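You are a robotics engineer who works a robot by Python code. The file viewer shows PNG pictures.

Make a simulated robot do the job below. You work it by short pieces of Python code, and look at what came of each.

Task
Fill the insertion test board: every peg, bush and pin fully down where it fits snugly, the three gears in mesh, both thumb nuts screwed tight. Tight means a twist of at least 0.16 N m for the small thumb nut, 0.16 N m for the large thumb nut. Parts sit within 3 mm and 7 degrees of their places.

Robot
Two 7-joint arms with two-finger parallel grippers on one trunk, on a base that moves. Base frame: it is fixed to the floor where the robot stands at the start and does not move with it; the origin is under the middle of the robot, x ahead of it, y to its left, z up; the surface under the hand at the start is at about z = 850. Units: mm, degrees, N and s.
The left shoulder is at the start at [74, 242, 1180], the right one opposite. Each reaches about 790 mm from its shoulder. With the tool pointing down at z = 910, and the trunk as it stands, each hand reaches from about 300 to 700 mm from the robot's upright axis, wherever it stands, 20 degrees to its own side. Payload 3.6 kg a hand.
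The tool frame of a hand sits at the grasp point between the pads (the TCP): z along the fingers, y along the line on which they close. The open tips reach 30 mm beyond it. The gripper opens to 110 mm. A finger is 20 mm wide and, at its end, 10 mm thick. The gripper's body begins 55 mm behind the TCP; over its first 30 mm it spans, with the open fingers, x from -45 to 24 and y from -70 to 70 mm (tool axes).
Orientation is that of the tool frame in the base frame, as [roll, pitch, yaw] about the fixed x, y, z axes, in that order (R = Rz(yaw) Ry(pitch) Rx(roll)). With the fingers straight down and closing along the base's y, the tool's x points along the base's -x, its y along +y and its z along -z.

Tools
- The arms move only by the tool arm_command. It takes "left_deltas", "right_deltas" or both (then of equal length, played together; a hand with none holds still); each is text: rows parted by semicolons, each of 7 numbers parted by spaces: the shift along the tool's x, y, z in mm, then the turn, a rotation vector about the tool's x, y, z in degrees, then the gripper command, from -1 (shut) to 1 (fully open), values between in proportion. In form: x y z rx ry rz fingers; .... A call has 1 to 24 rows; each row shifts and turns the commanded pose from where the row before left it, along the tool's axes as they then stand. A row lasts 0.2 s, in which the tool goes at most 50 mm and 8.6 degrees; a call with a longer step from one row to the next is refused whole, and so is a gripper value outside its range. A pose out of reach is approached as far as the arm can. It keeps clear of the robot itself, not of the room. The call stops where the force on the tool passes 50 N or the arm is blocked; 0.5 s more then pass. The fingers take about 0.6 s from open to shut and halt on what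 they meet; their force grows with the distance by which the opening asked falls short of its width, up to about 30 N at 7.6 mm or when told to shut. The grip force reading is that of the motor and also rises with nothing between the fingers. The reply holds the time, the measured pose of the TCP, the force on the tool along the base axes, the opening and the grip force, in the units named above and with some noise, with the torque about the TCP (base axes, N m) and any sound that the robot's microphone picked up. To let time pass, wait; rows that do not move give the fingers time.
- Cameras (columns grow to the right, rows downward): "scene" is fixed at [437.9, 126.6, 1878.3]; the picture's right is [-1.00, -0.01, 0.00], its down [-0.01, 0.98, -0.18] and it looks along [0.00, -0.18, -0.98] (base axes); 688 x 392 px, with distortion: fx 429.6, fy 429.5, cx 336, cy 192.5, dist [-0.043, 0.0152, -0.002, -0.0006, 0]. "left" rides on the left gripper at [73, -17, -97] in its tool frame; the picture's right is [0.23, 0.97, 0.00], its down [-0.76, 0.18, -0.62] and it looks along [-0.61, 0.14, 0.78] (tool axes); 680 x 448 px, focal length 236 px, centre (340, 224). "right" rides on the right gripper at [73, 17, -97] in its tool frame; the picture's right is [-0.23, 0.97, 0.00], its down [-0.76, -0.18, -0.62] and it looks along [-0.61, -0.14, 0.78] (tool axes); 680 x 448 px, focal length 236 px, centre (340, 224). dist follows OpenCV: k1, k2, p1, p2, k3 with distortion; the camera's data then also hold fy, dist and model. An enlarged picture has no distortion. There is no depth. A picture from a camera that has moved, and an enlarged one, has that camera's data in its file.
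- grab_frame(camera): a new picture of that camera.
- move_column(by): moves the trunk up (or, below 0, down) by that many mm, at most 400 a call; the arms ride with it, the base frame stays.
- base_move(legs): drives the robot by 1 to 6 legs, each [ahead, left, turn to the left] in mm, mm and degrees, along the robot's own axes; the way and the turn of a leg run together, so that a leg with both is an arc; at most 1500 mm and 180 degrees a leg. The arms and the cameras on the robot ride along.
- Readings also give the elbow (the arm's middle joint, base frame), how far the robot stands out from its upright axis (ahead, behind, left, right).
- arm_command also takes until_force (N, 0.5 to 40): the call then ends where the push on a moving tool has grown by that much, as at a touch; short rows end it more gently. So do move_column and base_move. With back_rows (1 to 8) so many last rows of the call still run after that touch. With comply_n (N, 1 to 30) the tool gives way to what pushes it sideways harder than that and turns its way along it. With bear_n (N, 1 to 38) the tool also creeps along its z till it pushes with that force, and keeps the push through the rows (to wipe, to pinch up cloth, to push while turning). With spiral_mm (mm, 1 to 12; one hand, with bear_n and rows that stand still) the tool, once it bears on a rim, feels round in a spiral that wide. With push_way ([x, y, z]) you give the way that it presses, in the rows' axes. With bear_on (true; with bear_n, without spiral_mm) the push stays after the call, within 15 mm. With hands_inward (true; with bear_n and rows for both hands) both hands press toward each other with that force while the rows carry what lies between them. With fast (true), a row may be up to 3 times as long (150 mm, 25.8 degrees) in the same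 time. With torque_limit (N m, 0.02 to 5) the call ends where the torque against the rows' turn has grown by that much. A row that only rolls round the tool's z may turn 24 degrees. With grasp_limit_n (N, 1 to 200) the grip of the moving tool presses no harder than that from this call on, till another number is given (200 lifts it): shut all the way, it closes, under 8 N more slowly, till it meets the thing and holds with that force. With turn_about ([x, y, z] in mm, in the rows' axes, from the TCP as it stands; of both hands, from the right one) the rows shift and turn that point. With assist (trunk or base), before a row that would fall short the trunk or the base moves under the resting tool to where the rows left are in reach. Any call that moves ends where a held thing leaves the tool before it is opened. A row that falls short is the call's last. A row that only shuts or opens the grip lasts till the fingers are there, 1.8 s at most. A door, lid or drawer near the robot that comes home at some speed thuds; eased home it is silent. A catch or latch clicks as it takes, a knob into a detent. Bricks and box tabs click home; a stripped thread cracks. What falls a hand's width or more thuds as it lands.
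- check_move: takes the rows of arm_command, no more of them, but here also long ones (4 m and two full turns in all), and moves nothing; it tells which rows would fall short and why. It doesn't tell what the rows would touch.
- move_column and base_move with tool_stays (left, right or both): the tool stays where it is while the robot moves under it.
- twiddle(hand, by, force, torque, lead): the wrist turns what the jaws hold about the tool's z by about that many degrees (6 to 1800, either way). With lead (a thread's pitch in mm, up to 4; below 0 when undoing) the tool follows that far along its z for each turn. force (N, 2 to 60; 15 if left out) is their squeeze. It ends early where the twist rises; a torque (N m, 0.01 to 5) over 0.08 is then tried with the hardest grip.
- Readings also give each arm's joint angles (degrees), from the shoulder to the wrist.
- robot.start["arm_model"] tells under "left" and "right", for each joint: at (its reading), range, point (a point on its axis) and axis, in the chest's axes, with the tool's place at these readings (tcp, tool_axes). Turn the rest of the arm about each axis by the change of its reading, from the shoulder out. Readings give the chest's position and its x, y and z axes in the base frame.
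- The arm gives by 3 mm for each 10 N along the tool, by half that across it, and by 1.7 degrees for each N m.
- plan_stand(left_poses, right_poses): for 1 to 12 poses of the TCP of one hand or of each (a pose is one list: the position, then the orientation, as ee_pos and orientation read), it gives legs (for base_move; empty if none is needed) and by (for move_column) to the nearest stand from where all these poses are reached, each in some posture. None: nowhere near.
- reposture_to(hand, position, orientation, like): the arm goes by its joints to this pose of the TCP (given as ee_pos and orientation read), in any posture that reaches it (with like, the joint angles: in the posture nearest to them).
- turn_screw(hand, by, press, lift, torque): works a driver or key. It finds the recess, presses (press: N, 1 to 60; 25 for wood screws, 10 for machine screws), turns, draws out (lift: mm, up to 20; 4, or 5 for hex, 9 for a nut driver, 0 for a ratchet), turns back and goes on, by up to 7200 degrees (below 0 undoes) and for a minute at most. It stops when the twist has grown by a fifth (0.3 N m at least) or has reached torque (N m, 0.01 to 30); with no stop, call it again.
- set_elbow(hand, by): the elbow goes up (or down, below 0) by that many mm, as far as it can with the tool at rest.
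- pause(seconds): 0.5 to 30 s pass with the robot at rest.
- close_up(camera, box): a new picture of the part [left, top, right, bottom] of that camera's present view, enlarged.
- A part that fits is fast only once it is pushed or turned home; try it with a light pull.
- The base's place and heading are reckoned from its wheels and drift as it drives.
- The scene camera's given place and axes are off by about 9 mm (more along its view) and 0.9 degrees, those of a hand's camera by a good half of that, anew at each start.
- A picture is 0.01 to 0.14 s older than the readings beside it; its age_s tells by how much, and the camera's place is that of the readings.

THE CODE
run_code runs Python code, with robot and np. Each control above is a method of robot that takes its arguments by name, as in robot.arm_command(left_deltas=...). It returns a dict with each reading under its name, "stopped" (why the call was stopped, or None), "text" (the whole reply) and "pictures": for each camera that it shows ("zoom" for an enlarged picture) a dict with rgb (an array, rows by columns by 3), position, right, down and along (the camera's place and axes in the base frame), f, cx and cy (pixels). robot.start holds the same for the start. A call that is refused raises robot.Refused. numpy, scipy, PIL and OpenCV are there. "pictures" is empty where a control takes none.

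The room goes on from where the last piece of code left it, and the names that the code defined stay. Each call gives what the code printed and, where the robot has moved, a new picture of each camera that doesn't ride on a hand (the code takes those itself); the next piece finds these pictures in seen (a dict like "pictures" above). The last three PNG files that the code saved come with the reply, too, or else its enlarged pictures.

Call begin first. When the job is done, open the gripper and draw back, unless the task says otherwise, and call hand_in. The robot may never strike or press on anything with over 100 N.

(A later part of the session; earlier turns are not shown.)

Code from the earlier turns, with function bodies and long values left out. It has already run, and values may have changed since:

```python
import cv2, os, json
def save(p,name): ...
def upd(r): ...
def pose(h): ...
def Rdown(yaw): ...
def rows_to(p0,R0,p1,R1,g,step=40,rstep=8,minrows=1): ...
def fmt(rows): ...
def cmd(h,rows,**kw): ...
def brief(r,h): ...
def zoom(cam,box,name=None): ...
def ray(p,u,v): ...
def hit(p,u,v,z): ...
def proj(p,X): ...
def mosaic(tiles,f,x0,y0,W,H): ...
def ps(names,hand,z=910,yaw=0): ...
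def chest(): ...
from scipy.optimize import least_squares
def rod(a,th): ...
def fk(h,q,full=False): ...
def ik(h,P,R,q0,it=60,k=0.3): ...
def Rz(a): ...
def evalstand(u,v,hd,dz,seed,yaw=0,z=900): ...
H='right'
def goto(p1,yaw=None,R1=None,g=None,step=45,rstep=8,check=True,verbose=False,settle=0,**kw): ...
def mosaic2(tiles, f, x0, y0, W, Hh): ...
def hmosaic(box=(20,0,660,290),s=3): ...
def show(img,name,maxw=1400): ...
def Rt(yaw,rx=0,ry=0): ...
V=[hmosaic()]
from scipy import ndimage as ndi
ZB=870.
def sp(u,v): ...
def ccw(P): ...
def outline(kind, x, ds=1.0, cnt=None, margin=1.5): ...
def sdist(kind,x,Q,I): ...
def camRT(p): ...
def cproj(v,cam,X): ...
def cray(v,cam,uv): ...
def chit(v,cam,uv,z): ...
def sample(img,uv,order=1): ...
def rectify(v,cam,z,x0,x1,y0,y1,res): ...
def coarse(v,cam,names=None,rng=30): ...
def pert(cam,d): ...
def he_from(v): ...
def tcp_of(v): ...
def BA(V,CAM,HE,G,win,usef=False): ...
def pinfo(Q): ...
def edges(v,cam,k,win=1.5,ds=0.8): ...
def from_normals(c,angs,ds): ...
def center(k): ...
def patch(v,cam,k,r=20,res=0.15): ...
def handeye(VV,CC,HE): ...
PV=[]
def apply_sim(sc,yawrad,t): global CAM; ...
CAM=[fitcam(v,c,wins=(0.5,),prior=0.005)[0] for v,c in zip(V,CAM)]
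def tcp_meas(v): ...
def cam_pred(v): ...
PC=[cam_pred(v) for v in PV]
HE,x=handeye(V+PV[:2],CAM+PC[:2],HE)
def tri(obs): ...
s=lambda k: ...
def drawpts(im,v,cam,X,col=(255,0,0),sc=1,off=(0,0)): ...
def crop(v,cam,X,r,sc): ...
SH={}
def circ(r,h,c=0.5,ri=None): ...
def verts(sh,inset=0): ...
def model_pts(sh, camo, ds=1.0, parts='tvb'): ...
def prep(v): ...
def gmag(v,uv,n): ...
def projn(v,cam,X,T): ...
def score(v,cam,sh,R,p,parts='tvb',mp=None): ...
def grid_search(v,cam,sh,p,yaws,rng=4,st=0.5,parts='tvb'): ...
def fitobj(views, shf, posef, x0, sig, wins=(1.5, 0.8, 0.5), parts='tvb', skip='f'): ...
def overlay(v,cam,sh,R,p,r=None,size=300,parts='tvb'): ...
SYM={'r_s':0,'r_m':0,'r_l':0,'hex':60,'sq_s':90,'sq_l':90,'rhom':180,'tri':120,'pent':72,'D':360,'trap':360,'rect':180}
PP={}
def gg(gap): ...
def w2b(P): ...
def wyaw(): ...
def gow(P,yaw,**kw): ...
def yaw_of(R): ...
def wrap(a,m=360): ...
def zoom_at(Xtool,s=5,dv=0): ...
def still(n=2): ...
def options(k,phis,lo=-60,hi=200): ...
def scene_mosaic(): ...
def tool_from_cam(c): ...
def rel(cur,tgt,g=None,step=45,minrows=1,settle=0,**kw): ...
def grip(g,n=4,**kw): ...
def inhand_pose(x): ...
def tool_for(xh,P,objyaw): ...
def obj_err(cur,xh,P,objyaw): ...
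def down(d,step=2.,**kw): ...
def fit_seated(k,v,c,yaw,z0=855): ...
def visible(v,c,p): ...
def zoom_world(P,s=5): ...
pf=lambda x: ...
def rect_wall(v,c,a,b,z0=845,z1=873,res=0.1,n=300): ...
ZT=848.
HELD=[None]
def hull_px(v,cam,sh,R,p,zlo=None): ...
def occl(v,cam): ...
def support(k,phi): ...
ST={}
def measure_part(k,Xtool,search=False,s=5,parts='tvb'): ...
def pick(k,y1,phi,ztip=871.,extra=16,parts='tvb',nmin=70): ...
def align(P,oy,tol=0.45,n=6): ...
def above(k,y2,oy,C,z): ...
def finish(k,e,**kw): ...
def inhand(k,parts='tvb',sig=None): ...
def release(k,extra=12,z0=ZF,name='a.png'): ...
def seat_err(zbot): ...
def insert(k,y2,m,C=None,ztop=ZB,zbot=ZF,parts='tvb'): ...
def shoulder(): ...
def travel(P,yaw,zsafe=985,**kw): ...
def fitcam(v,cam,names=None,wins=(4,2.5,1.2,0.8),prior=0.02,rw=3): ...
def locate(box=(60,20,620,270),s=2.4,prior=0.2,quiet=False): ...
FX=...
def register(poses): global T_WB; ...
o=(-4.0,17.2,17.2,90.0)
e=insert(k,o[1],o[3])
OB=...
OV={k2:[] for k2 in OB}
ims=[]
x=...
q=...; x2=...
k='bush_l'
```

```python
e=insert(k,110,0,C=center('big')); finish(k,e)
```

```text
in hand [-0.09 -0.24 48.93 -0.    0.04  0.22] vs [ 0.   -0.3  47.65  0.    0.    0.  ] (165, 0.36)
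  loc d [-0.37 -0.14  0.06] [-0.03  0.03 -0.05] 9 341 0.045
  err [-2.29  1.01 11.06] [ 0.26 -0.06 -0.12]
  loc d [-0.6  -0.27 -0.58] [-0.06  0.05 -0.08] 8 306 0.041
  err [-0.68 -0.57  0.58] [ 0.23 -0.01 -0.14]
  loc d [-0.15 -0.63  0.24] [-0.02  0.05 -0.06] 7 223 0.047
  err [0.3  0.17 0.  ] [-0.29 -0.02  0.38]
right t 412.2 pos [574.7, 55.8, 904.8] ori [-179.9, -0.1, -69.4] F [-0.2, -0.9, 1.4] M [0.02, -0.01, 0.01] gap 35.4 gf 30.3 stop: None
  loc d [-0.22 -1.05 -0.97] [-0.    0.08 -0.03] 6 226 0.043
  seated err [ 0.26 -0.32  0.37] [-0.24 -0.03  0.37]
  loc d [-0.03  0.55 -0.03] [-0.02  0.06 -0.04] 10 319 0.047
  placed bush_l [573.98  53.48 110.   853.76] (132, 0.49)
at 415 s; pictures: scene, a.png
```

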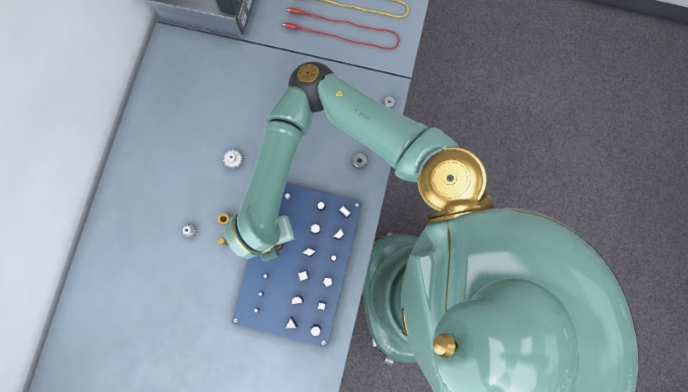

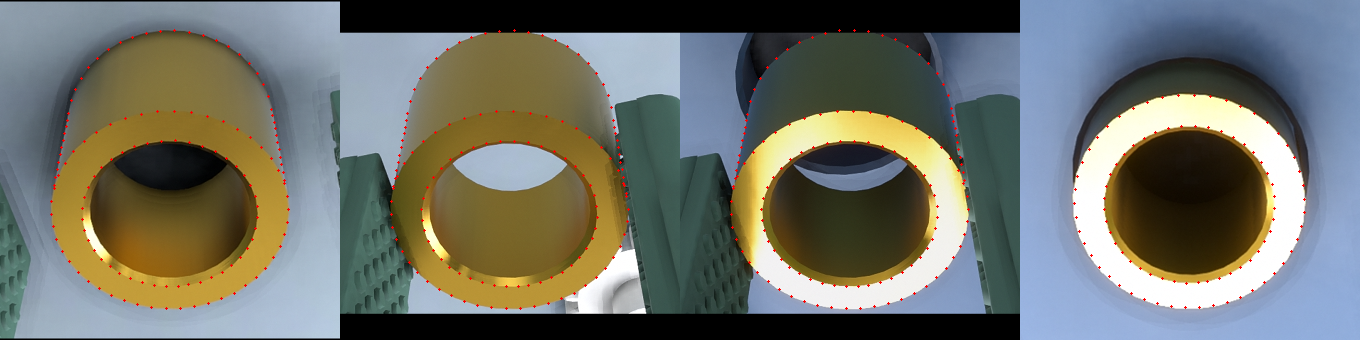

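```python
k='bush_s'; pick(k,90,0,ztip=877.5); e=insert(k,140,0,C=center('big'),ztop=882); finish(k,e)
```

```text
part bush_s [693.17   3.77   0.   848.68] moved [-0.25  0.18  0.  ] (192, 0.37)
  part bush_s [692.73   3.44  -0.   847.58] moved [-0.44 -0.33 -0.  ] (191, 0.31)
right t 420.4 pos [694.1, 5.9, 908.7] ori [-179.9, 0.0, -89.8] F [1.1, 0.1, 1.4] M [0.02, 0.01, 0.0] gap 23.4 gf 30.4 stop: None
  in hand [  1.09  -0.14  58.84 -90.    -0.02  -0.21] vs [  0.    -0.3   57.89 -90.     0.     0.  ] (151, 0.19)
  in hand [  1.22  -0.08  58.78 -90.    -0.04  -0.11] vs [  0.    -0.3   57.89 -90.     0.     0.  ] (150, 0.21)
  loc d [ 0.26 -0.01  0.3 ] [-0.05  0.04 -0.03] 9 408 0.058
  err [-0.77 -0.46 10.95] [-0.05  0.38  0.2 ]
  loc d [-0.55  0.11  0.43] [-0.01 -0.01 -0.02] 8 391 0.055
  err [-0.08 -0.43  0.1 ] [-0.04 -0.1  -0.32]
right t 429.8 pos [572.8, 54.7, 914.7] ori [-179.9, -0.2, -40.1] F [0.7, 0.0, 1.4] M [-0.02, -0.01, -0.03] gap 23.4 gf 29.6 stop: None
  loc d [-0.72  0.71 -0.19] [-0.05  0.   -0.02] 7 280 0.056
  seated err [ 0.2  -0.75  1.04] [-0.07 -0.14 -0.25]
  loc d [ 0.67 -0.59 -0.43] [ 0.02 -0.05 -0.04] 10 427 0.076
  placed bush_s [573.68  53.25  50.   854.09] (98, 0.33)
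at 432 s; pictures: scene, a.png
```

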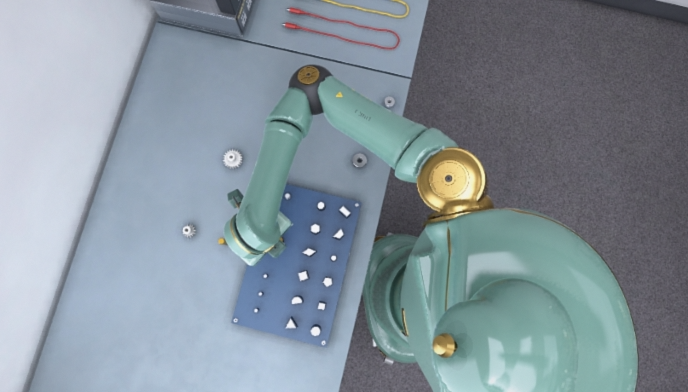

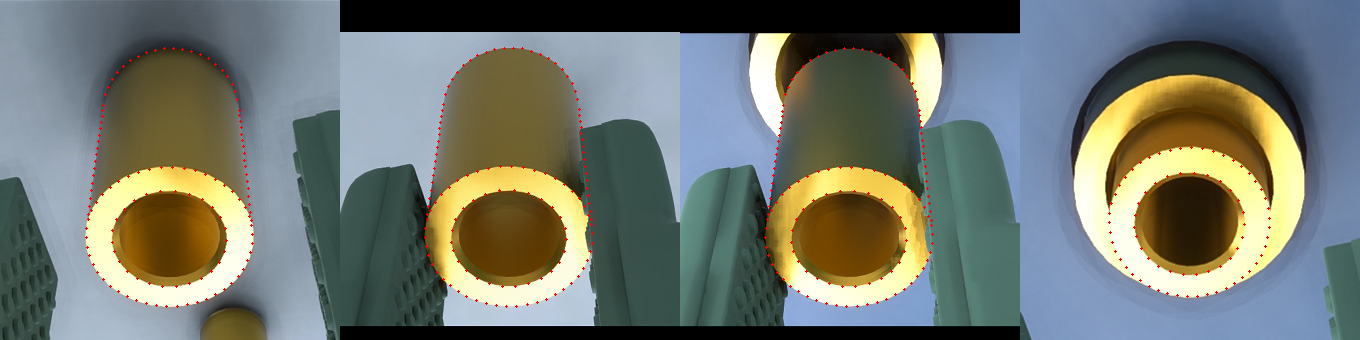

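```python
k='pin'; pick(k,100,0,ztip=889.3,nmin=60); e=insert(k,140,0,C=center('big'),ztop=894); finish(k,e)
```

```text
part pin [691.14  53.84  -0.   847.99] moved [-0.35 -1.46 -0.  ] (165, 0.18)
  part pin [691.68  55.07   0.   848.33] moved [0.54 1.24 0.  ] (164, 0.31)
right t 438.2 pos [692.9, 56.2, 921.7] ori [-180.0, 0.1, -79.6] F [0.2, -0.3, 0.1] M [0.0, 0.03, -0.01] gap 12.8 gf 29.9 stop: None
  in hand [  -1.26    0.02   71.55 -100.     -0.23   -0.8 ] vs [   0.     -0.3    71.65 -100.      0.      0.  ] (110, 0.18)
  in hand [  -1.05    0.03   71.64 -100.     -0.28   -0.3 ] vs [   0.     -0.3    71.65 -100.      0.      0.  ] (107, 0.21)
  loc d [-0.03 -0.17 -0.19] [-0.    0.02 -0.06] 9 459 0.077
  err [ 0.14 -0.08 11.51] [-0.06 -0.35 -0.06]
  loc d [ 0.1  -0.49 -0.5 ] [ 0.   -0.02 -0.04] 9 449 0.074
  err [ 0.07  0.66 -0.68] [-0.04 -0.34 -0.08]
  loc d [-0.84 -0.28 -0.23] [-0.07  0.02 -0.05] 9 449 0.07
  err [ 0.42 -0.27  0.07] [-0.03  0.17 -0.09]
right t 449.4 pos [576.4, 56.0, 927.2] ori [-179.7, -0.3, -39.9] F [1.0, -0.6, 0.9] M [0.04, -0.03, -0.02] gap 12.8 gf 30.3 stop: None
  loc d [-0.26 -0.38 -0.04] [-0.05  0.03 -0.03] 8 374 0.054
  seated err [0.17 0.52 0.64] [-0.05  0.09 -0.08]
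  loc d [ 0.21 -0.35 -0.54] [-0.04  0.03  0.  ] 9 442 0.072
  placed pin [573.94  53.5   40.   855.14] (48, 0.3)
at 452 s; pictures: scene, a.png
```

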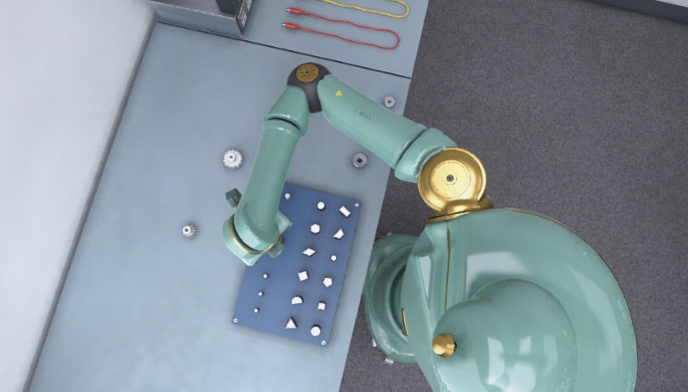

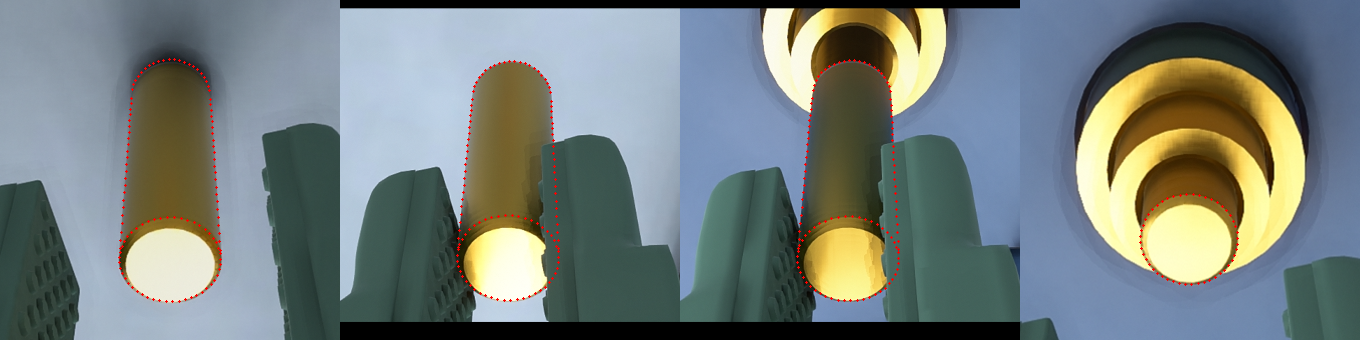

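```python
_model_pts=model_pts
def model_pts(sh,camo,ds=1.0,parts='tvb'):
    if 'rings' not in sh: return _model_pts(sh,camo,ds,parts)
    X=[];T=[];tag=[]; rh=sh['rh']; h=sh['h']
    for r,z,t in sh['rings']:
        for a in np.arange(0,2*np.pi,ds/r):
            p=np.array([r*np.cos(a),r*np.sin(a),z])
            if z<h-1:
                s=np.linspace(0.02,1,25)[:,None]*(h-z)/(camo[2]-z); q=p+s*(camo-p)
                if (np.hypot(q[:,0],q[:,1])<rh+0.7).any(): continue
            X.append(p);T.append([-np.sin(a),np.cos(a),0]);tag.append(t)
    return np.array(X),np.array(T),np.array(tag)
def ringfit(views,c0,rings,z0,wins=(2.5,1.5,0.8,0.4)):
    # free fit of centre and each ring's radius and height
    x=np.r_[c0,np.ravel([r[:2] for r in rings])].astype(float); x0=x.copy()
    mk=lambda x:dict(rings=[(x[2+2*i],x[3+2*i],str(i)) for i in range(len(rings))],rh=x[2],h=x[3])
    for win in wins:
        obs=[];p=np.r_[x[:2],z0]
        for v,cam in views:
            prep(v); X,T,tag=model_pts(mk(x),cam[1]-p); u,n=projn(v,cam,X+p,T); ppm=v['f']/((p-cam[1])@cam[0][:,2]); s=np.arange(-win*ppm-1,win*ppm+1.01,0.25)
            uv=u[:,None]+n[:,None]*s[None,:,None]; g=gmag(v,uv,np.broadcast_to(n[:,None],uv.shape)); j=(g*np.exp(-0.5*(s/(win*ppm))**2)).argmax(1); ii=np.arange(len(j)); ok=g[ii,j]>0.008
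            obs.append((v,cam,(X[:,:2]/np.linalg.norm(X[:,:2],axis=1)[:,None])[ok],tag.astype(int)[ok],uv[ii,j][ok],n[ok],ppm))
        def res(x):
            out=[]
            for v,cam,U,t,m,n,ppm in obs:
                X=np.c_[U*x[2+2*t][:,None]+x[:2],z0+x[3+2*t]]; d=((cproj(v,cam,X)-m)*n).sum(1)/ppm/max(.12,win/4); out.append(np.sign(d)*np.sqrt(np.log1p(d*d)))
            return np.concatenate(out+[(x-x0)/3])
        o=least_squares(res,x); x=o.x
    return x,mk(x),np.median(np.abs(o.fun))
def teeth(v,cam,R,p,r0,r1,z,Ns=range(10,28),mask=True):
    prep(v); a=np.radians(np.arange(0,360,0.5)); rr=np.linspace(r0,r1,5)
    X=np.stack([rr[:,None]*np.cos(a),rr[:,None]*np.sin(a),np.full((5,len(a)),z)],-1)@R.T+p; uv=cproj(v,cam,X)
    I=sample(v['rgb'][...,0].astype(np.float32),uv); bad=~np.isfinite(I).all(0)|(np.nan_to_num(sample(v['fing'],uv),nan=1).max(0)>0.5); I=np.nan_to_num(I).mean(0)
    w=(~bad).astype(float); I=(I-ndi.gaussian_filter1d(I*w,25,mode='wrap')/(ndi.gaussian_filter1d(w,25,mode='wrap')+1e-6))*w
    F={N:(I*np.exp(1j*N*a)).sum()/w.sum() for N in Ns}; N=max(F,key=lambda n:abs(F[n]))
    return N,np.degrees(np.angle(F[N]))/N,round(abs(F[N]),1)
OV['gear_m']=[(PV[i],PC[i]) for i in (1,2,3)]
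ims=[];GF={}
for k2,rr in [('gear_l',19.5),('gear_s',11.5),('gear_m',15.5)]:
    x,sh,m=ringfit(OV[k2],OB[k2][:2] if k2!='gear_m' else [433,-287],[(9.3,24),(4.3,24),(rr,10)],ZT); print(k2,x,m); GF[k2]=x
    print([teeth(v,c,np.eye(3),np.r_[x[:2],ZT],rr+1,rr+3,8) for v,c in OV[k2]])
    ims.append(np.vstack([overlay(v,c,sh,np.eye(3),np.r_[x[:2],ZT],size=440) for v,c in OV[k2][:2]]))
show(np.hstack(ims),'a.png')
```

```text
gear_l [ 688.56 -147.16    8.86   24.08    4.15   23.69   19.56    9.17] 0.4312957897900712
[(22, np.float64(-3.865549895530886), np.float64(42.3)), (22, np.float64(-3.8799494959868728), np.float64(26.4))]
gear_s [781.52  29.65   8.93  24.67   4.1   24.3   11.57   9.52] 0.7548263558291433
[(13, np.float64(-10.93364786253506), np.float64(18.5)), (14, np.float64(3.552292021529246), np.float64(29.0))]
gear_m [ 433.37 -286.41    9.06   23.5     4.17   23.28   15.67    8.74] 0.7116859403038769
[(18, np.float64(-5.745888644134829), np.float64(17.7)), (18, np.float64(-5.719805828362191), np.float64(25.7)), (18, np.float64(-6.017625074505913), np.float64(15.2))]
at 452 s; pictures: a.png
```

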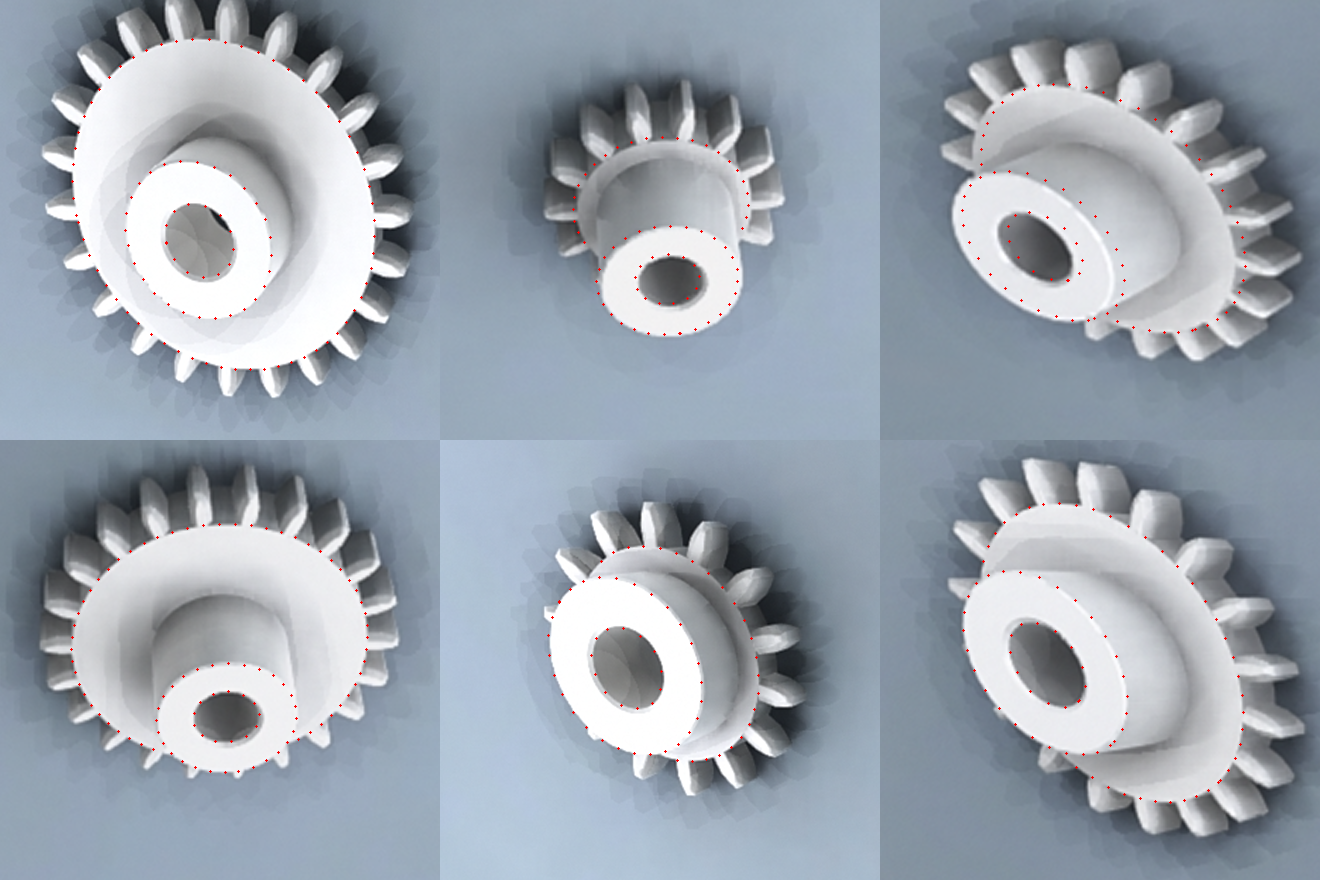

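```python
NT={'gear_l':22,'gear_m':18,'gear_s':14}
for k2,N in NT.items():
    SH[k2]=circ(9.0,24,c=0.01)|{'rings':[(8.9,24,'t'),(4.17,23.8,'i'),(N-2.45,9.1,'b')],'rh':8.9,'hullr':N+2.0}; SYM[k2]=0; PP[k2]=np.r_[GF[k2][:2],0]
def hull_px(v,cam,sh,R,p,zlo=None):
    Q,_=verts(sh,-0.6); z0=0 if zlo is None else max(0,zlo-p[2]); X=[np.c_[Q,np.full(len(Q),z)] for z in (z0,sh['h']+0.5)]
    if 'hullr' in sh: X+=[np.c_[Q/9.6*sh['hullr'],np.full(len(Q),z)] for z in (z0,9.)]
    X=np.vstack(X)@R.T+p
    if ((X-cam[1])@cam[0][:,2]).min()<10: return None
    return cv2.convexHull(np.round(cproj(v,cam,X)).astype(np.int32))
def inhand(k,parts='tvb',sig=None):
    if not ST.get('biased') is ST['x0']:
        ST['x0'][2]+=-0.5; ST['x0'][1]-=0.2; ST['biased']=ST['x0']
    v=zoom_at([0,0,ST['x0'][2]-SH[k]['h']/2],s=4 if k in NT else 5); ST['vh']=v
    xh,q=fitobj([(v,HE)],lambda x:SH[k],inhand_pose,ST['x0'],sig or [2,1,0.5,1.0 if SYM[k] else .01,0.2,0.4],wins=(2,1.2,0.7,0.4),skip='',parts=parts)
    print('  in hand',xh,'vs',ST['x0'],q); ST['xh']=xh; HELD[0]=(SH[k],*inhand_pose(xh))
    ST['ims'].append(overlay(v,HE,SH[k],*inhand_pose(xh),size=340,parts=parts))
    if q[0]<35 or q[1]>0.5: show(np.hstack(ST['ims'][-4:]),'a.png'); raise RuntimeError('poor in-hand fit')
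    return xh
k='gear_l'; pick(k,60,0,ztip=860.5,nmin=60); show(np.hstack(ST['ims']),'a.png')
print(teeth(ST['vh'],HE,*inhand_pose(ST['xh']),20.5,22.5,8,Ns=[22]))
```

```text
part gear_l [ 689.9  -146.44   -0.    847.98] moved [ 1.35  0.72 -0.  ] (192, 0.21)
  part gear_l [ 689.58 -145.78   -0.    848.25] moved [-0.33  0.66 -0.  ] (152, 0.21)
right t 460.1 pos [690.1, -143.5, 893.2] ori [-179.9, 0.1, -120.1] F [-0.2, -0.4, 1.8] M [0.0, 0.0, -0.05] gap 16.8 gf 30.0 stop: None
  in hand [  0.69  -0.26  43.55 -60.     0.05   0.17] vs [  0.    -0.2   43.43 -60.     0.     0.  ] (105, 0.3)
(22, np.float64(-3.7375247433794483), np.float64(18.3))
at 461 s; pictures: scene, a.png
```

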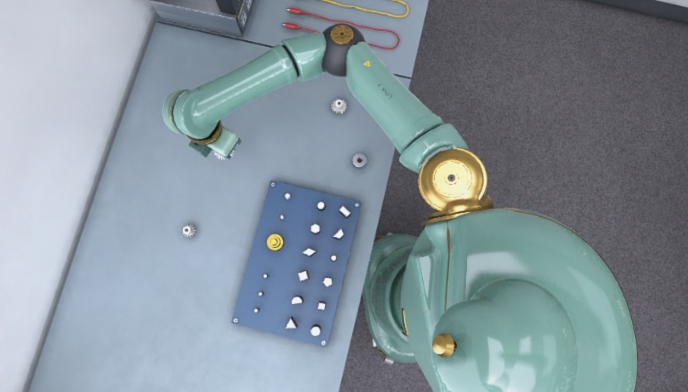

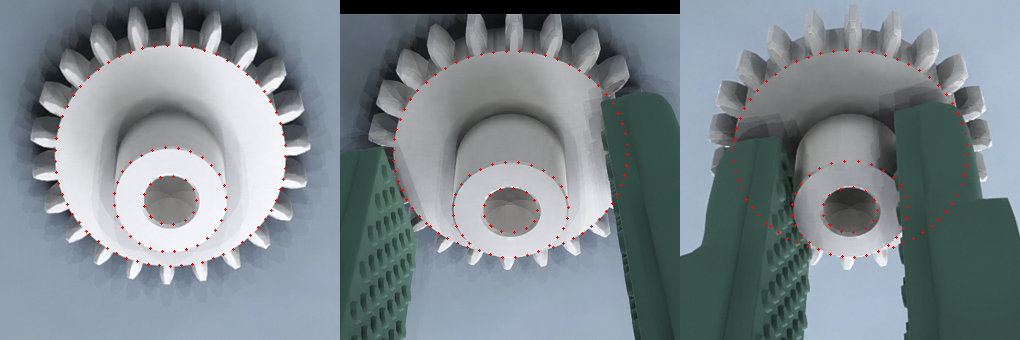

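```python
e=insert(k,116.5,0,C=FX['sh2'][:2],ztop=890,zbot=ZB); 
if finish(k,e,z0=ZB):
    cur,vb,cb=locate(); v=zoom_world(np.r_[ST['C'],880],4); print(teeth(v,cb,np.eye(3),np.r_[ST['C'],ZB],20.5,22.5,8,Ns=[22])); show(v,'b.png')
```

```text
in hand [  0.71  -0.29  43.52 -60.     0.03   0.19] vs [  0.    -0.2   43.43 -60.     0.     0.  ] (119, 0.35)
  loc d [0.3  0.35 0.72] [-0.04  0.03 -0.09] 9 388 0.053
  err [-0.48 -1.39 11.77] [-0.23 -0.31  0.03]
  loc d [-0.66  0.51  0.18] [-0.04 -0.   -0.03] 9 361 0.042
  err [-0.62 -0.39 -0.29] [-0.2  -0.27  0.03]
  loc d [-0.26  0.52  0.73] [-0.04  0.04 -0.04] 9 384 0.04
  err [-0.32  0.06  0.58] [ 0.28  0.24 -0.  ]
right t 469.9 pos [600.1, 172.2, 914.5] ori [-180.0, 0.4, -63.3] F [1.3, -1.4, 8.0] M [-0.12, 0.02, 0.0] gap 16.8 gf 30.0 stop: None
  loc d [-0.31 -0.37  0.06] [-0.03  0.01 -0.02] 7 269 0.039
  seated err [-0.16  0.1   0.03] [0.16 0.12 0.01]
  loc d [-0.77  0.09  0.2 ] [-0.03  0.02 -0.08] 8 364 0.054
  placed gear_l [600.15 169.5   56.5  870.51] (194, 0.21)
  loc d [-0.76  0.09  0.19] [-0.03  0.02 -0.08] 8 366 0.054
(22, np.float64(3.8347644500308533), np.float64(37.2))
at 473 s; pictures: scene, a.png, b.png
```

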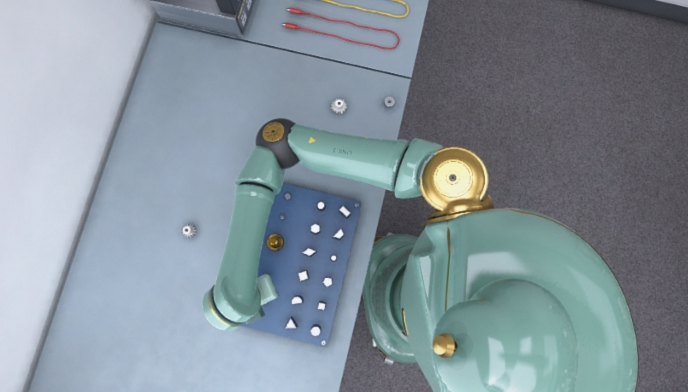

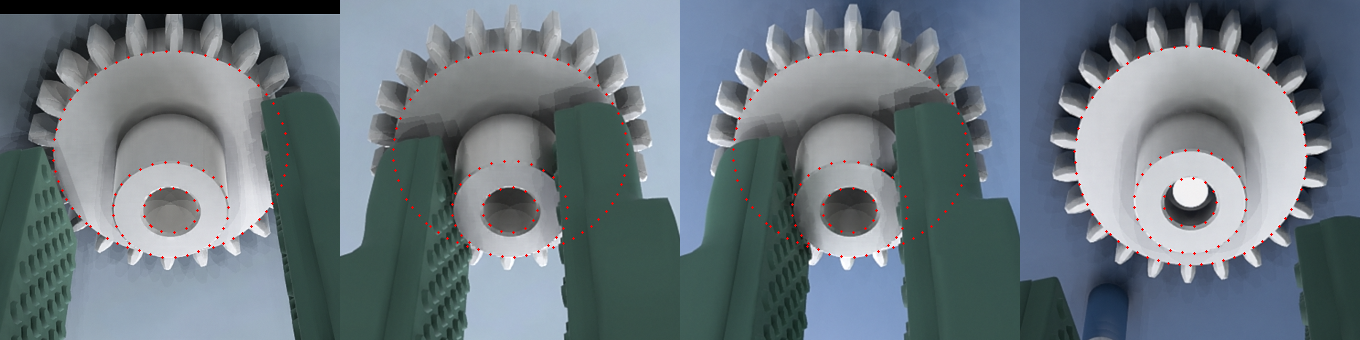

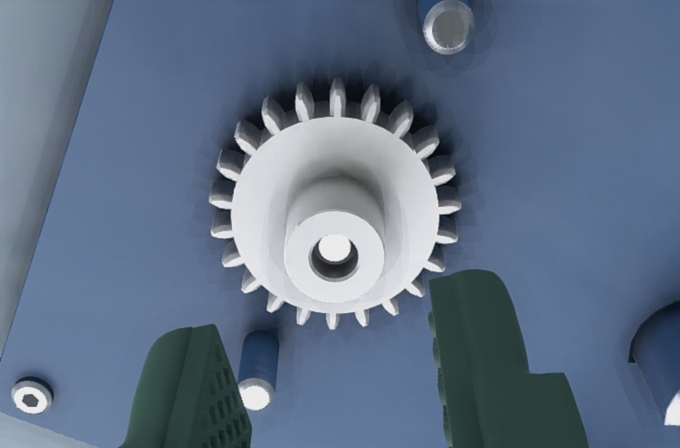

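```python
k='gear_m'; pick(k,20,0,ztip=860.5,nmin=60)
N,ph,amp=teeth(ST['vh'],HE,*inhand_pose(ST['xh']),16.5,18.5,8,Ns=[18]); print(ph,amp)
y2=92+wrap(76.9-ph-ST['xh'][3]-92,20); print(y2)
e=insert(k,y2,0,C=FX['sh1'][:2],ztop=890,zbot=ZB)
if finish(k,e,z0=ZB):
    cur,vb,cb=locate(); v=zoom_world(np.r_[595,150,880],3.5); show(v,'b.png')
    print(teeth(v,cb,np.eye(3),np.r_[FX['sh2'][:2],ZB],20.5,22.5,8,Ns=[22]),teeth(v,cb,np.eye(3),np.r_[FX['sh1'][:2],ZB],16.5,18.5,8,Ns=[18]))
```

```text
part gear_m [ 434.56 -285.86   -0.    848.09] moved [ 1.19  0.55 -0.  ] (153, 0.25)
  part gear_m [ 434.49 -285.71   -0.    848.08] moved [-0.07  0.15 -0.  ] (147, 0.28)
right t 481.2 pos [435.8, -285.2, 894.4] ori [-180.0, -0.1, -159.8] F [0.6, 0.0, 0.4] M [0.02, 0.01, -0.01] gap 17.1 gf 30.4 stop: None
  in hand [  0.69  -0.31  44.52 -20.     0.02   0.15] vs [  0.    -0.2   43.65 -20.     0.     0.  ] (90, 0.36)
-6.221957767556689 11.6
83.12195777310357
  in hand [  0.99  -0.23  43.93 -20.     0.03   0.35] vs [  0.    -0.2   43.65 -20.     0.     0.  ] (108, 0.4)
  loc d [ 0.46 -0.32 -0.34] [-0.01  0.01 -0.07] 8 400 0.061
  err [-0.88 -1.83 10.3 ] [-0.05  0.25 -0.39]
  loc d [ 0.79 -0.02  0.36] [ 0.04  0.05 -0.08] 8 377 0.055
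  err [0.06 0.26 0.26] [-0.06  0.3   0.11]
right t 491.4 pos [591.5, 131.6, 916.1] ori [179.9, 0.1, -96.5] F [-1.9, -2.4, 11.3] M [-0.11, 0.01, -0.02] gap 17.1 gf 30.2 stop: None
  loc d [-0.22  0.26 -0.32] [ 0.06  0.07 -0.08] 8 348 0.037
  seated err [-0.14 -0.04  0.12] [-0.21  0.2   0.15]
  loc d [-0.58  0.01  1.07] [-0.    0.03 -0.07] 8 412 0.057
  placed gear_m [591.28 129.84  63.12 870.53] (153, 0.29)
  loc d [-0.59  0.03  1.09] [-0.01  0.03 -0.06] 8 417 0.057
(22, np.float64(4.346494272921782), np.float64(22.2)) (18, np.float64(-2.336746097568686), np.float64(32.6))
at 495 s; pictures: scene, a.png, b.png
```

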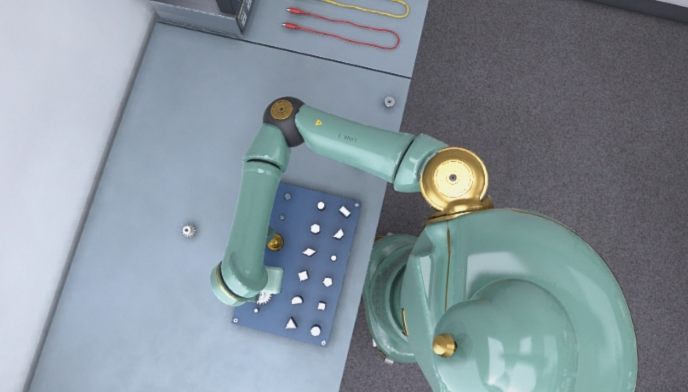

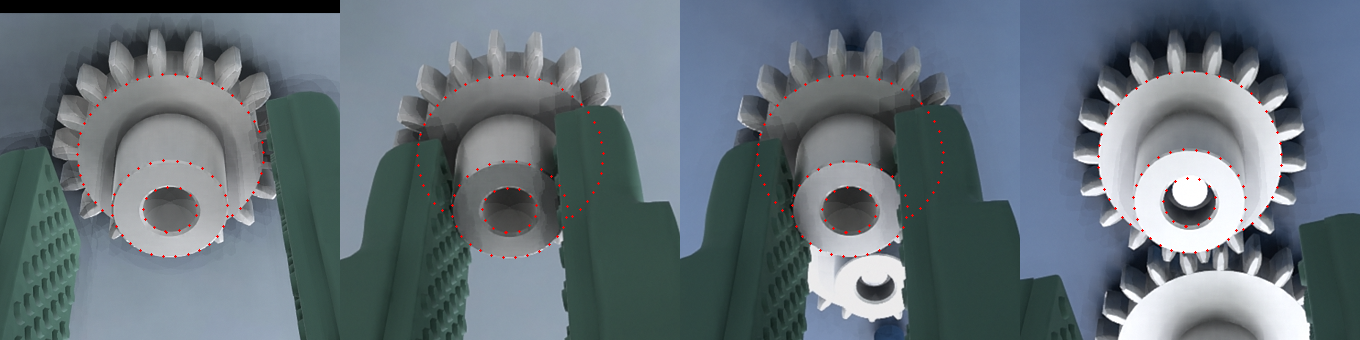

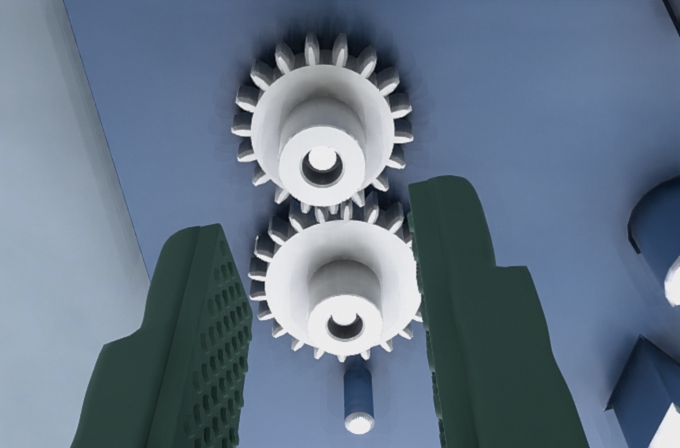

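```python
k='gear_s'; pick(k,60,0,ztip=860.5,nmin=60)
N,ph,amp=teeth(ST['vh'],HE,*inhand_pose(ST['xh']),12.5,14.5,8,Ns=[14]); print(ph,amp)
if abs(wrap(ph-3.55,360/14))>3: raise RuntimeError('phase differs')
ph=(ph+3.55)/2
y2=88+wrap(76.2-ph-ST['xh'][3]-88,360/14); print(y2)
e=insert(k,y2,0,C=FX['sh3'][:2],ztop=890,zbot=ZB)
if finish(k,e,z0=ZB):
    gow([640,165,975],167,g=1,settle=2); cur,vb,cb=locate(); v=zoom_world(np.r_[600,167,880],3.5); show(v,'b.png')
```

```text
part gear_s [781.72  30.92  -0.   848.55] moved [ 0.2   1.27 -0.  ] (127, 0.27)
  part gear_s [780.78  30.36  -0.   847.71] moved [-0.93 -0.56 -0.  ] (127, 0.26)
right t 501.1 pos [780.5, 31.5, 888.9] ori [-180.0, 0.1, -120.0] F [0.8, 1.0, 0.3] M [0.0, 0.0, 0.01] gap 17.0 gf 30.6 stop: None
  in hand [ -0.81  -0.16  40.49 -60.    -0.    -0.01] vs [  0.    -0.2   40.06 -60.     0.     0.  ] (81, 0.26)
-0.4650904434814101 1.6
Traceback (most recent call last):
  File "code65", line 4, in <module>
    if abs(wrap(ph-3.55,360/14))>3: raise RuntimeError('phase differs')
                                    ^^^^^^^^^^^^^^^^^^^^^^^^^^^^^^^^^^^
RuntimeError: phase differs
at 502 s; pictures: scene, 1320_zoom.png, 1323_zoom.png, 1325_zoom.png
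```

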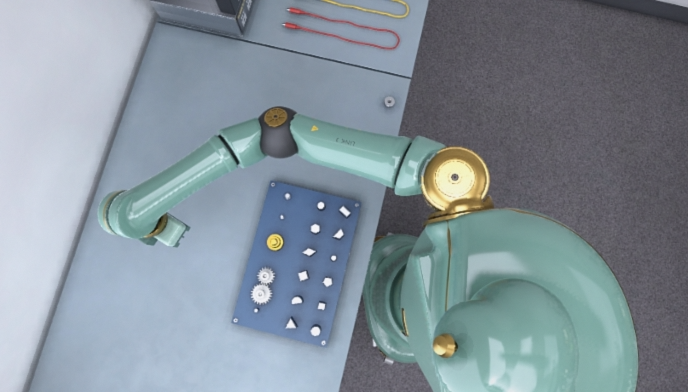

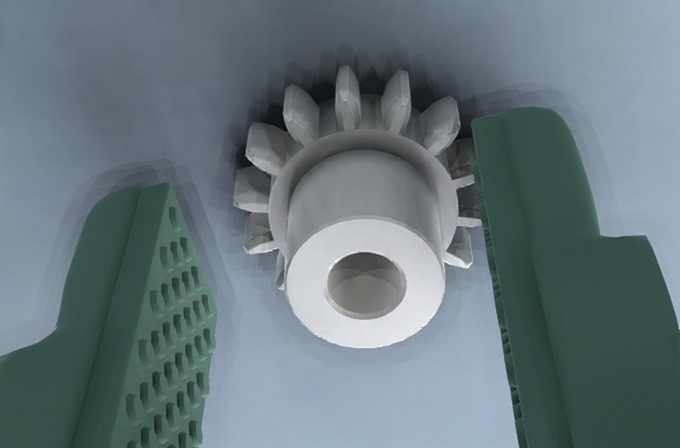

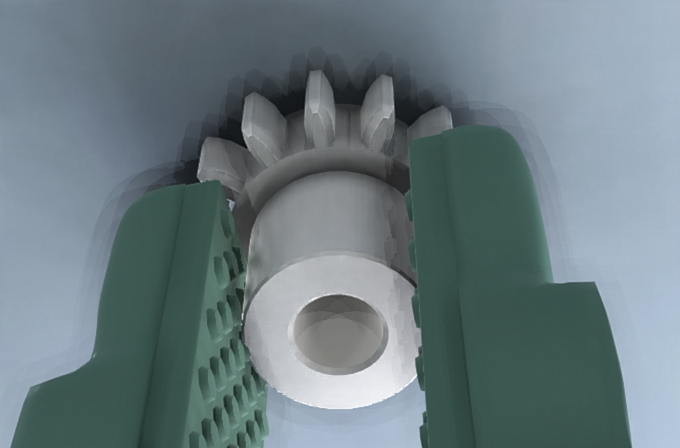

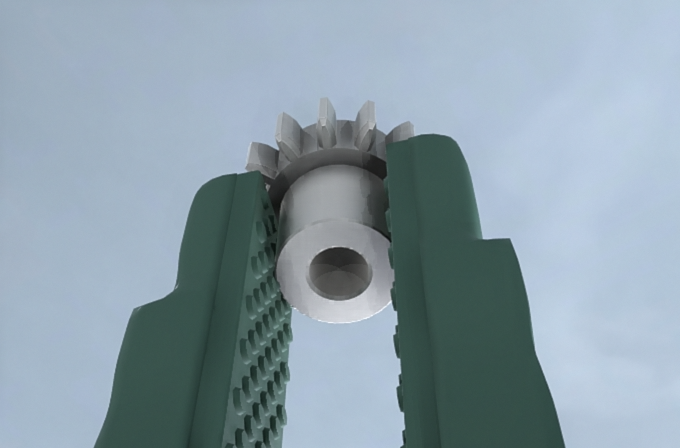

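```python
Ro,po=inhand_pose(ST['xh']); phs=[]
for uv in [(324,98),(370,101.5),(281,113)]:
    d=Ro.T@cray(ST['vh'],HE,uv); o_=Ro.T@(HE[1]-po); q=o_+d*(1.2-o_[2])/d[2]; a=wrap(np.degrees(np.arctan2(q[1],q[0])),360/14); print(np.hypot(q[0],q[1]),a); phs.append(a)
ph=np.mean(phs); assert abs(ph-3.55)<3
y2=88+wrap(76.2-ph-ST['xh'][3]-88,360/14); print(y2)
e=insert(k,y2,0,C=FX['sh3'][:2],ztop=890,zbot=ZB)
if finish(k,e,z0=ZB):
    gow([590,165,985],167,g=1,settle=2); cur,vb,cb=locate(); v=zoom_world(np.r_[600,167,880],3.5); show(v,'b.png')
```

```text
15.706478349438573 4.239714254682905
15.63182841941336 4.773886472148423
15.80151567214919 3.791980610949498
80.50290152088088
  in hand [ -0.78  -0.22  40.43 -60.     0.02   0.31] vs [  0.    -0.2   40.06 -60.     0.     0.  ] (108, 0.34)
  loc d [ 0.25  0.98 -1.09] [ 0.03  0.08 -0.04] 5 295 0.06
  err [-0.2  -0.63 12.39] [-0.02 -0.13 -0.24]
  loc d [-0.06  0.53 -0.07] [ 0.03  0.03 -0.01] 5 292 0.056
  err [ 0.84 -0.35 -0.44] [-0.09 -0.06 -0.26]
  loc d [ 0.66 -0.43  0.15] [ 0.03  0.03 -0.03] 5 264 0.052
  err [-0.12 -0.01  0.36] [-0.09 -0.04  0.28]
right t 510.6 pos [607.7, 206.2, 910.0] ori [-179.8, 0.4, -99.1] F [1.6, 0.5, 10.7] M [-0.02, 0.06, 0.03] gap 17.0 gf 30.4 stop: None
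  loc d [-0.17  0.38 -0.06] [ 0.01  0.03 -0.01] 5 250 0.045
  seated err [-0.38  0.29  0.1 ] [ 0.04 -0.23  0.26]
  loc d [ 0.21 -0.22  0.19] [ 0.02  0.07 -0.04] 5 314 0.057
  placed gear_s [608.08 205.26  20.5  870.5 ] (127, 0.33)
  loc d [ 1.06  0.05 -0.15] [-0.04  0.02  0.02] 12 541 0.058
at 517 s; pictures: scene, a.png, b.png
```

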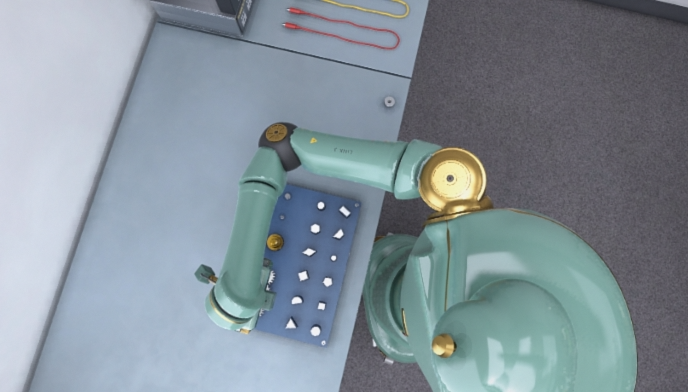

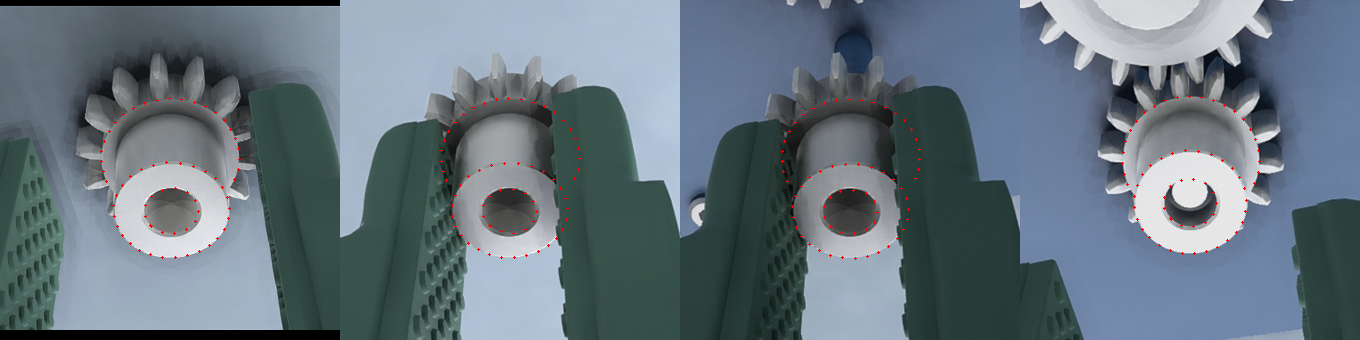

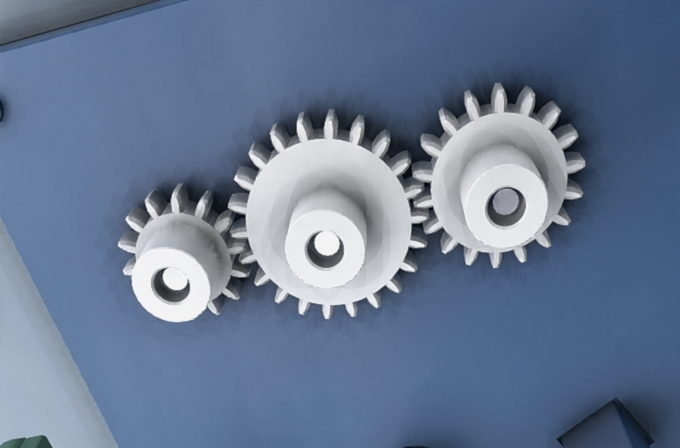

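```python
travel([600,40,0],60,zsafe=1010)
r=upd(robot.base_move(legs=[[0,0,-10],[-80,0,0]])); brief(r,H); print(r['robot x, y, heading'],r['right_joint angles'],shoulder())
vb=register([([520,20,1000],10),([540,30,990],110)])
OV['nut_l']=[];OV['nut_s']=[]; OB['nut_l']=[382,-146];OB['nut_s']=[308.7,-298]
for P,yw,ks in [([430,-140,960],5,['nut_l']),([400,-130,950],110,['nut_l']),([350,-290,950],120,['nut_s']),([335,-290,950],-10,['nut_s'])]:
    travel(np.r_[P[:2],0],yw,g=1); gow(P,yw,settle=2)
    for k2 in ks:
        v=zoom_world(np.r_[OB[k2][:2],858],4); OV[k2].append((v,cam_pred(v)))
show(np.vstack([np.hstack([v['rgb'] for v,c in OV[k2]]) for k2 in ['nut_l','nut_s']]),'b.png')
```

```text
right t 522.4 pos [484.1, -37.7, 1013.7] ori [179.8, -0.2, -130.0] F [0.8, -0.6, 0.6] M [0.02, -0.03, 0.0] gap 110.1 gf 0.0 stop: None
[50.3, 199.9, -0.3] [97.0, 53.9, -83.2, 117.2, 131.2, -117.4, 52.5] [ 121.5   -44.52 1176.32]
  reg [-0.12  0.95 -0.33] [ 0.02 -0.04  0.14] 13 0.045
  reg [0.14 0.29 0.8 ] [0.04 0.03 0.  ] 12 0.056
T_WB -0.0067650264536154485 [ 0.3   0.01 -1.02]
at 544 s; pictures: scene, b.png
```

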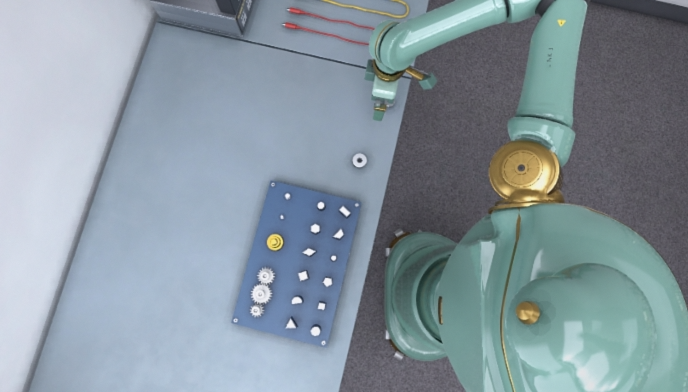

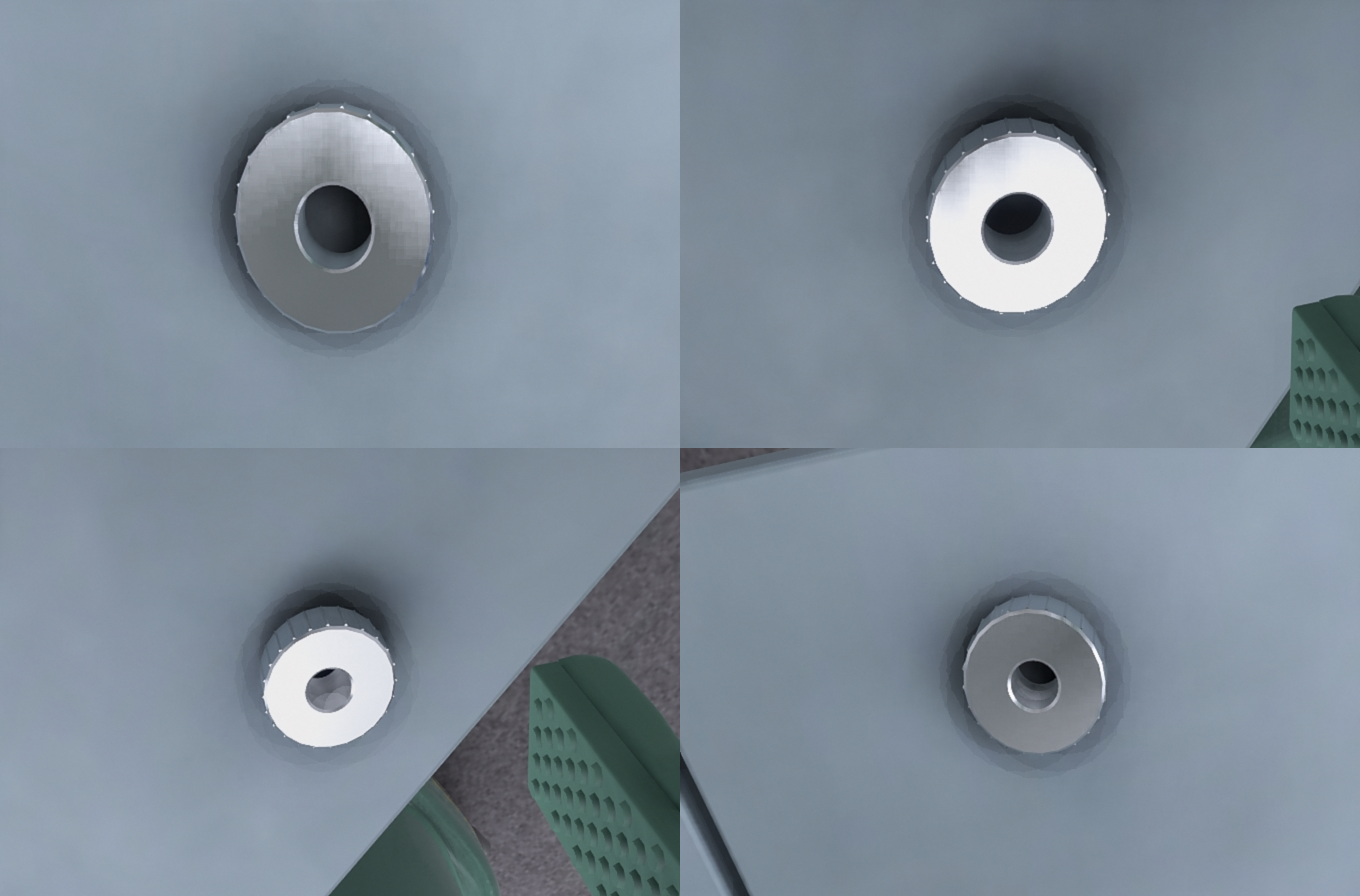

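```python
ims=[]
for k2,f_,ex in [('nut_l',[382.5,-145,17,14,6.4],[(V[0],CAM[0]),(V[7],CAM[7])]),('nut_s',[309.5,-297.5,13,14,4.4],[(PV[3],PC[3])])]:
    vs=OV[k2]+ex; shf=lambda x:circ(x[2],x[3],c=0.5,ri=x[4])|{'cb':0.3}
    x,q=fitobj(vs,shf,lambda x:(np.eye(3),np.r_[x[:2],ZT]),f_,[3,3,2,4,2],wins=(3,2,1.2,0.7,0.4),skip=''); print(k2,x,q); OB[k2]=x
    ims.append(np.hstack([overlay(v,c,shf(x),np.eye(3),np.r_[x[:2],ZT],size=440) for v,c in vs[:3]]))
show(np.vstack(ims),'a.png')
```

```text
nut_l [ 382.04 -146.63   16.74   15.88    6.23] (428, 0.59)
nut_s [ 310.1  -296.02   12.58   16.41    4.66] (315, 0.57)
at 544 s; pictures: a.png
```

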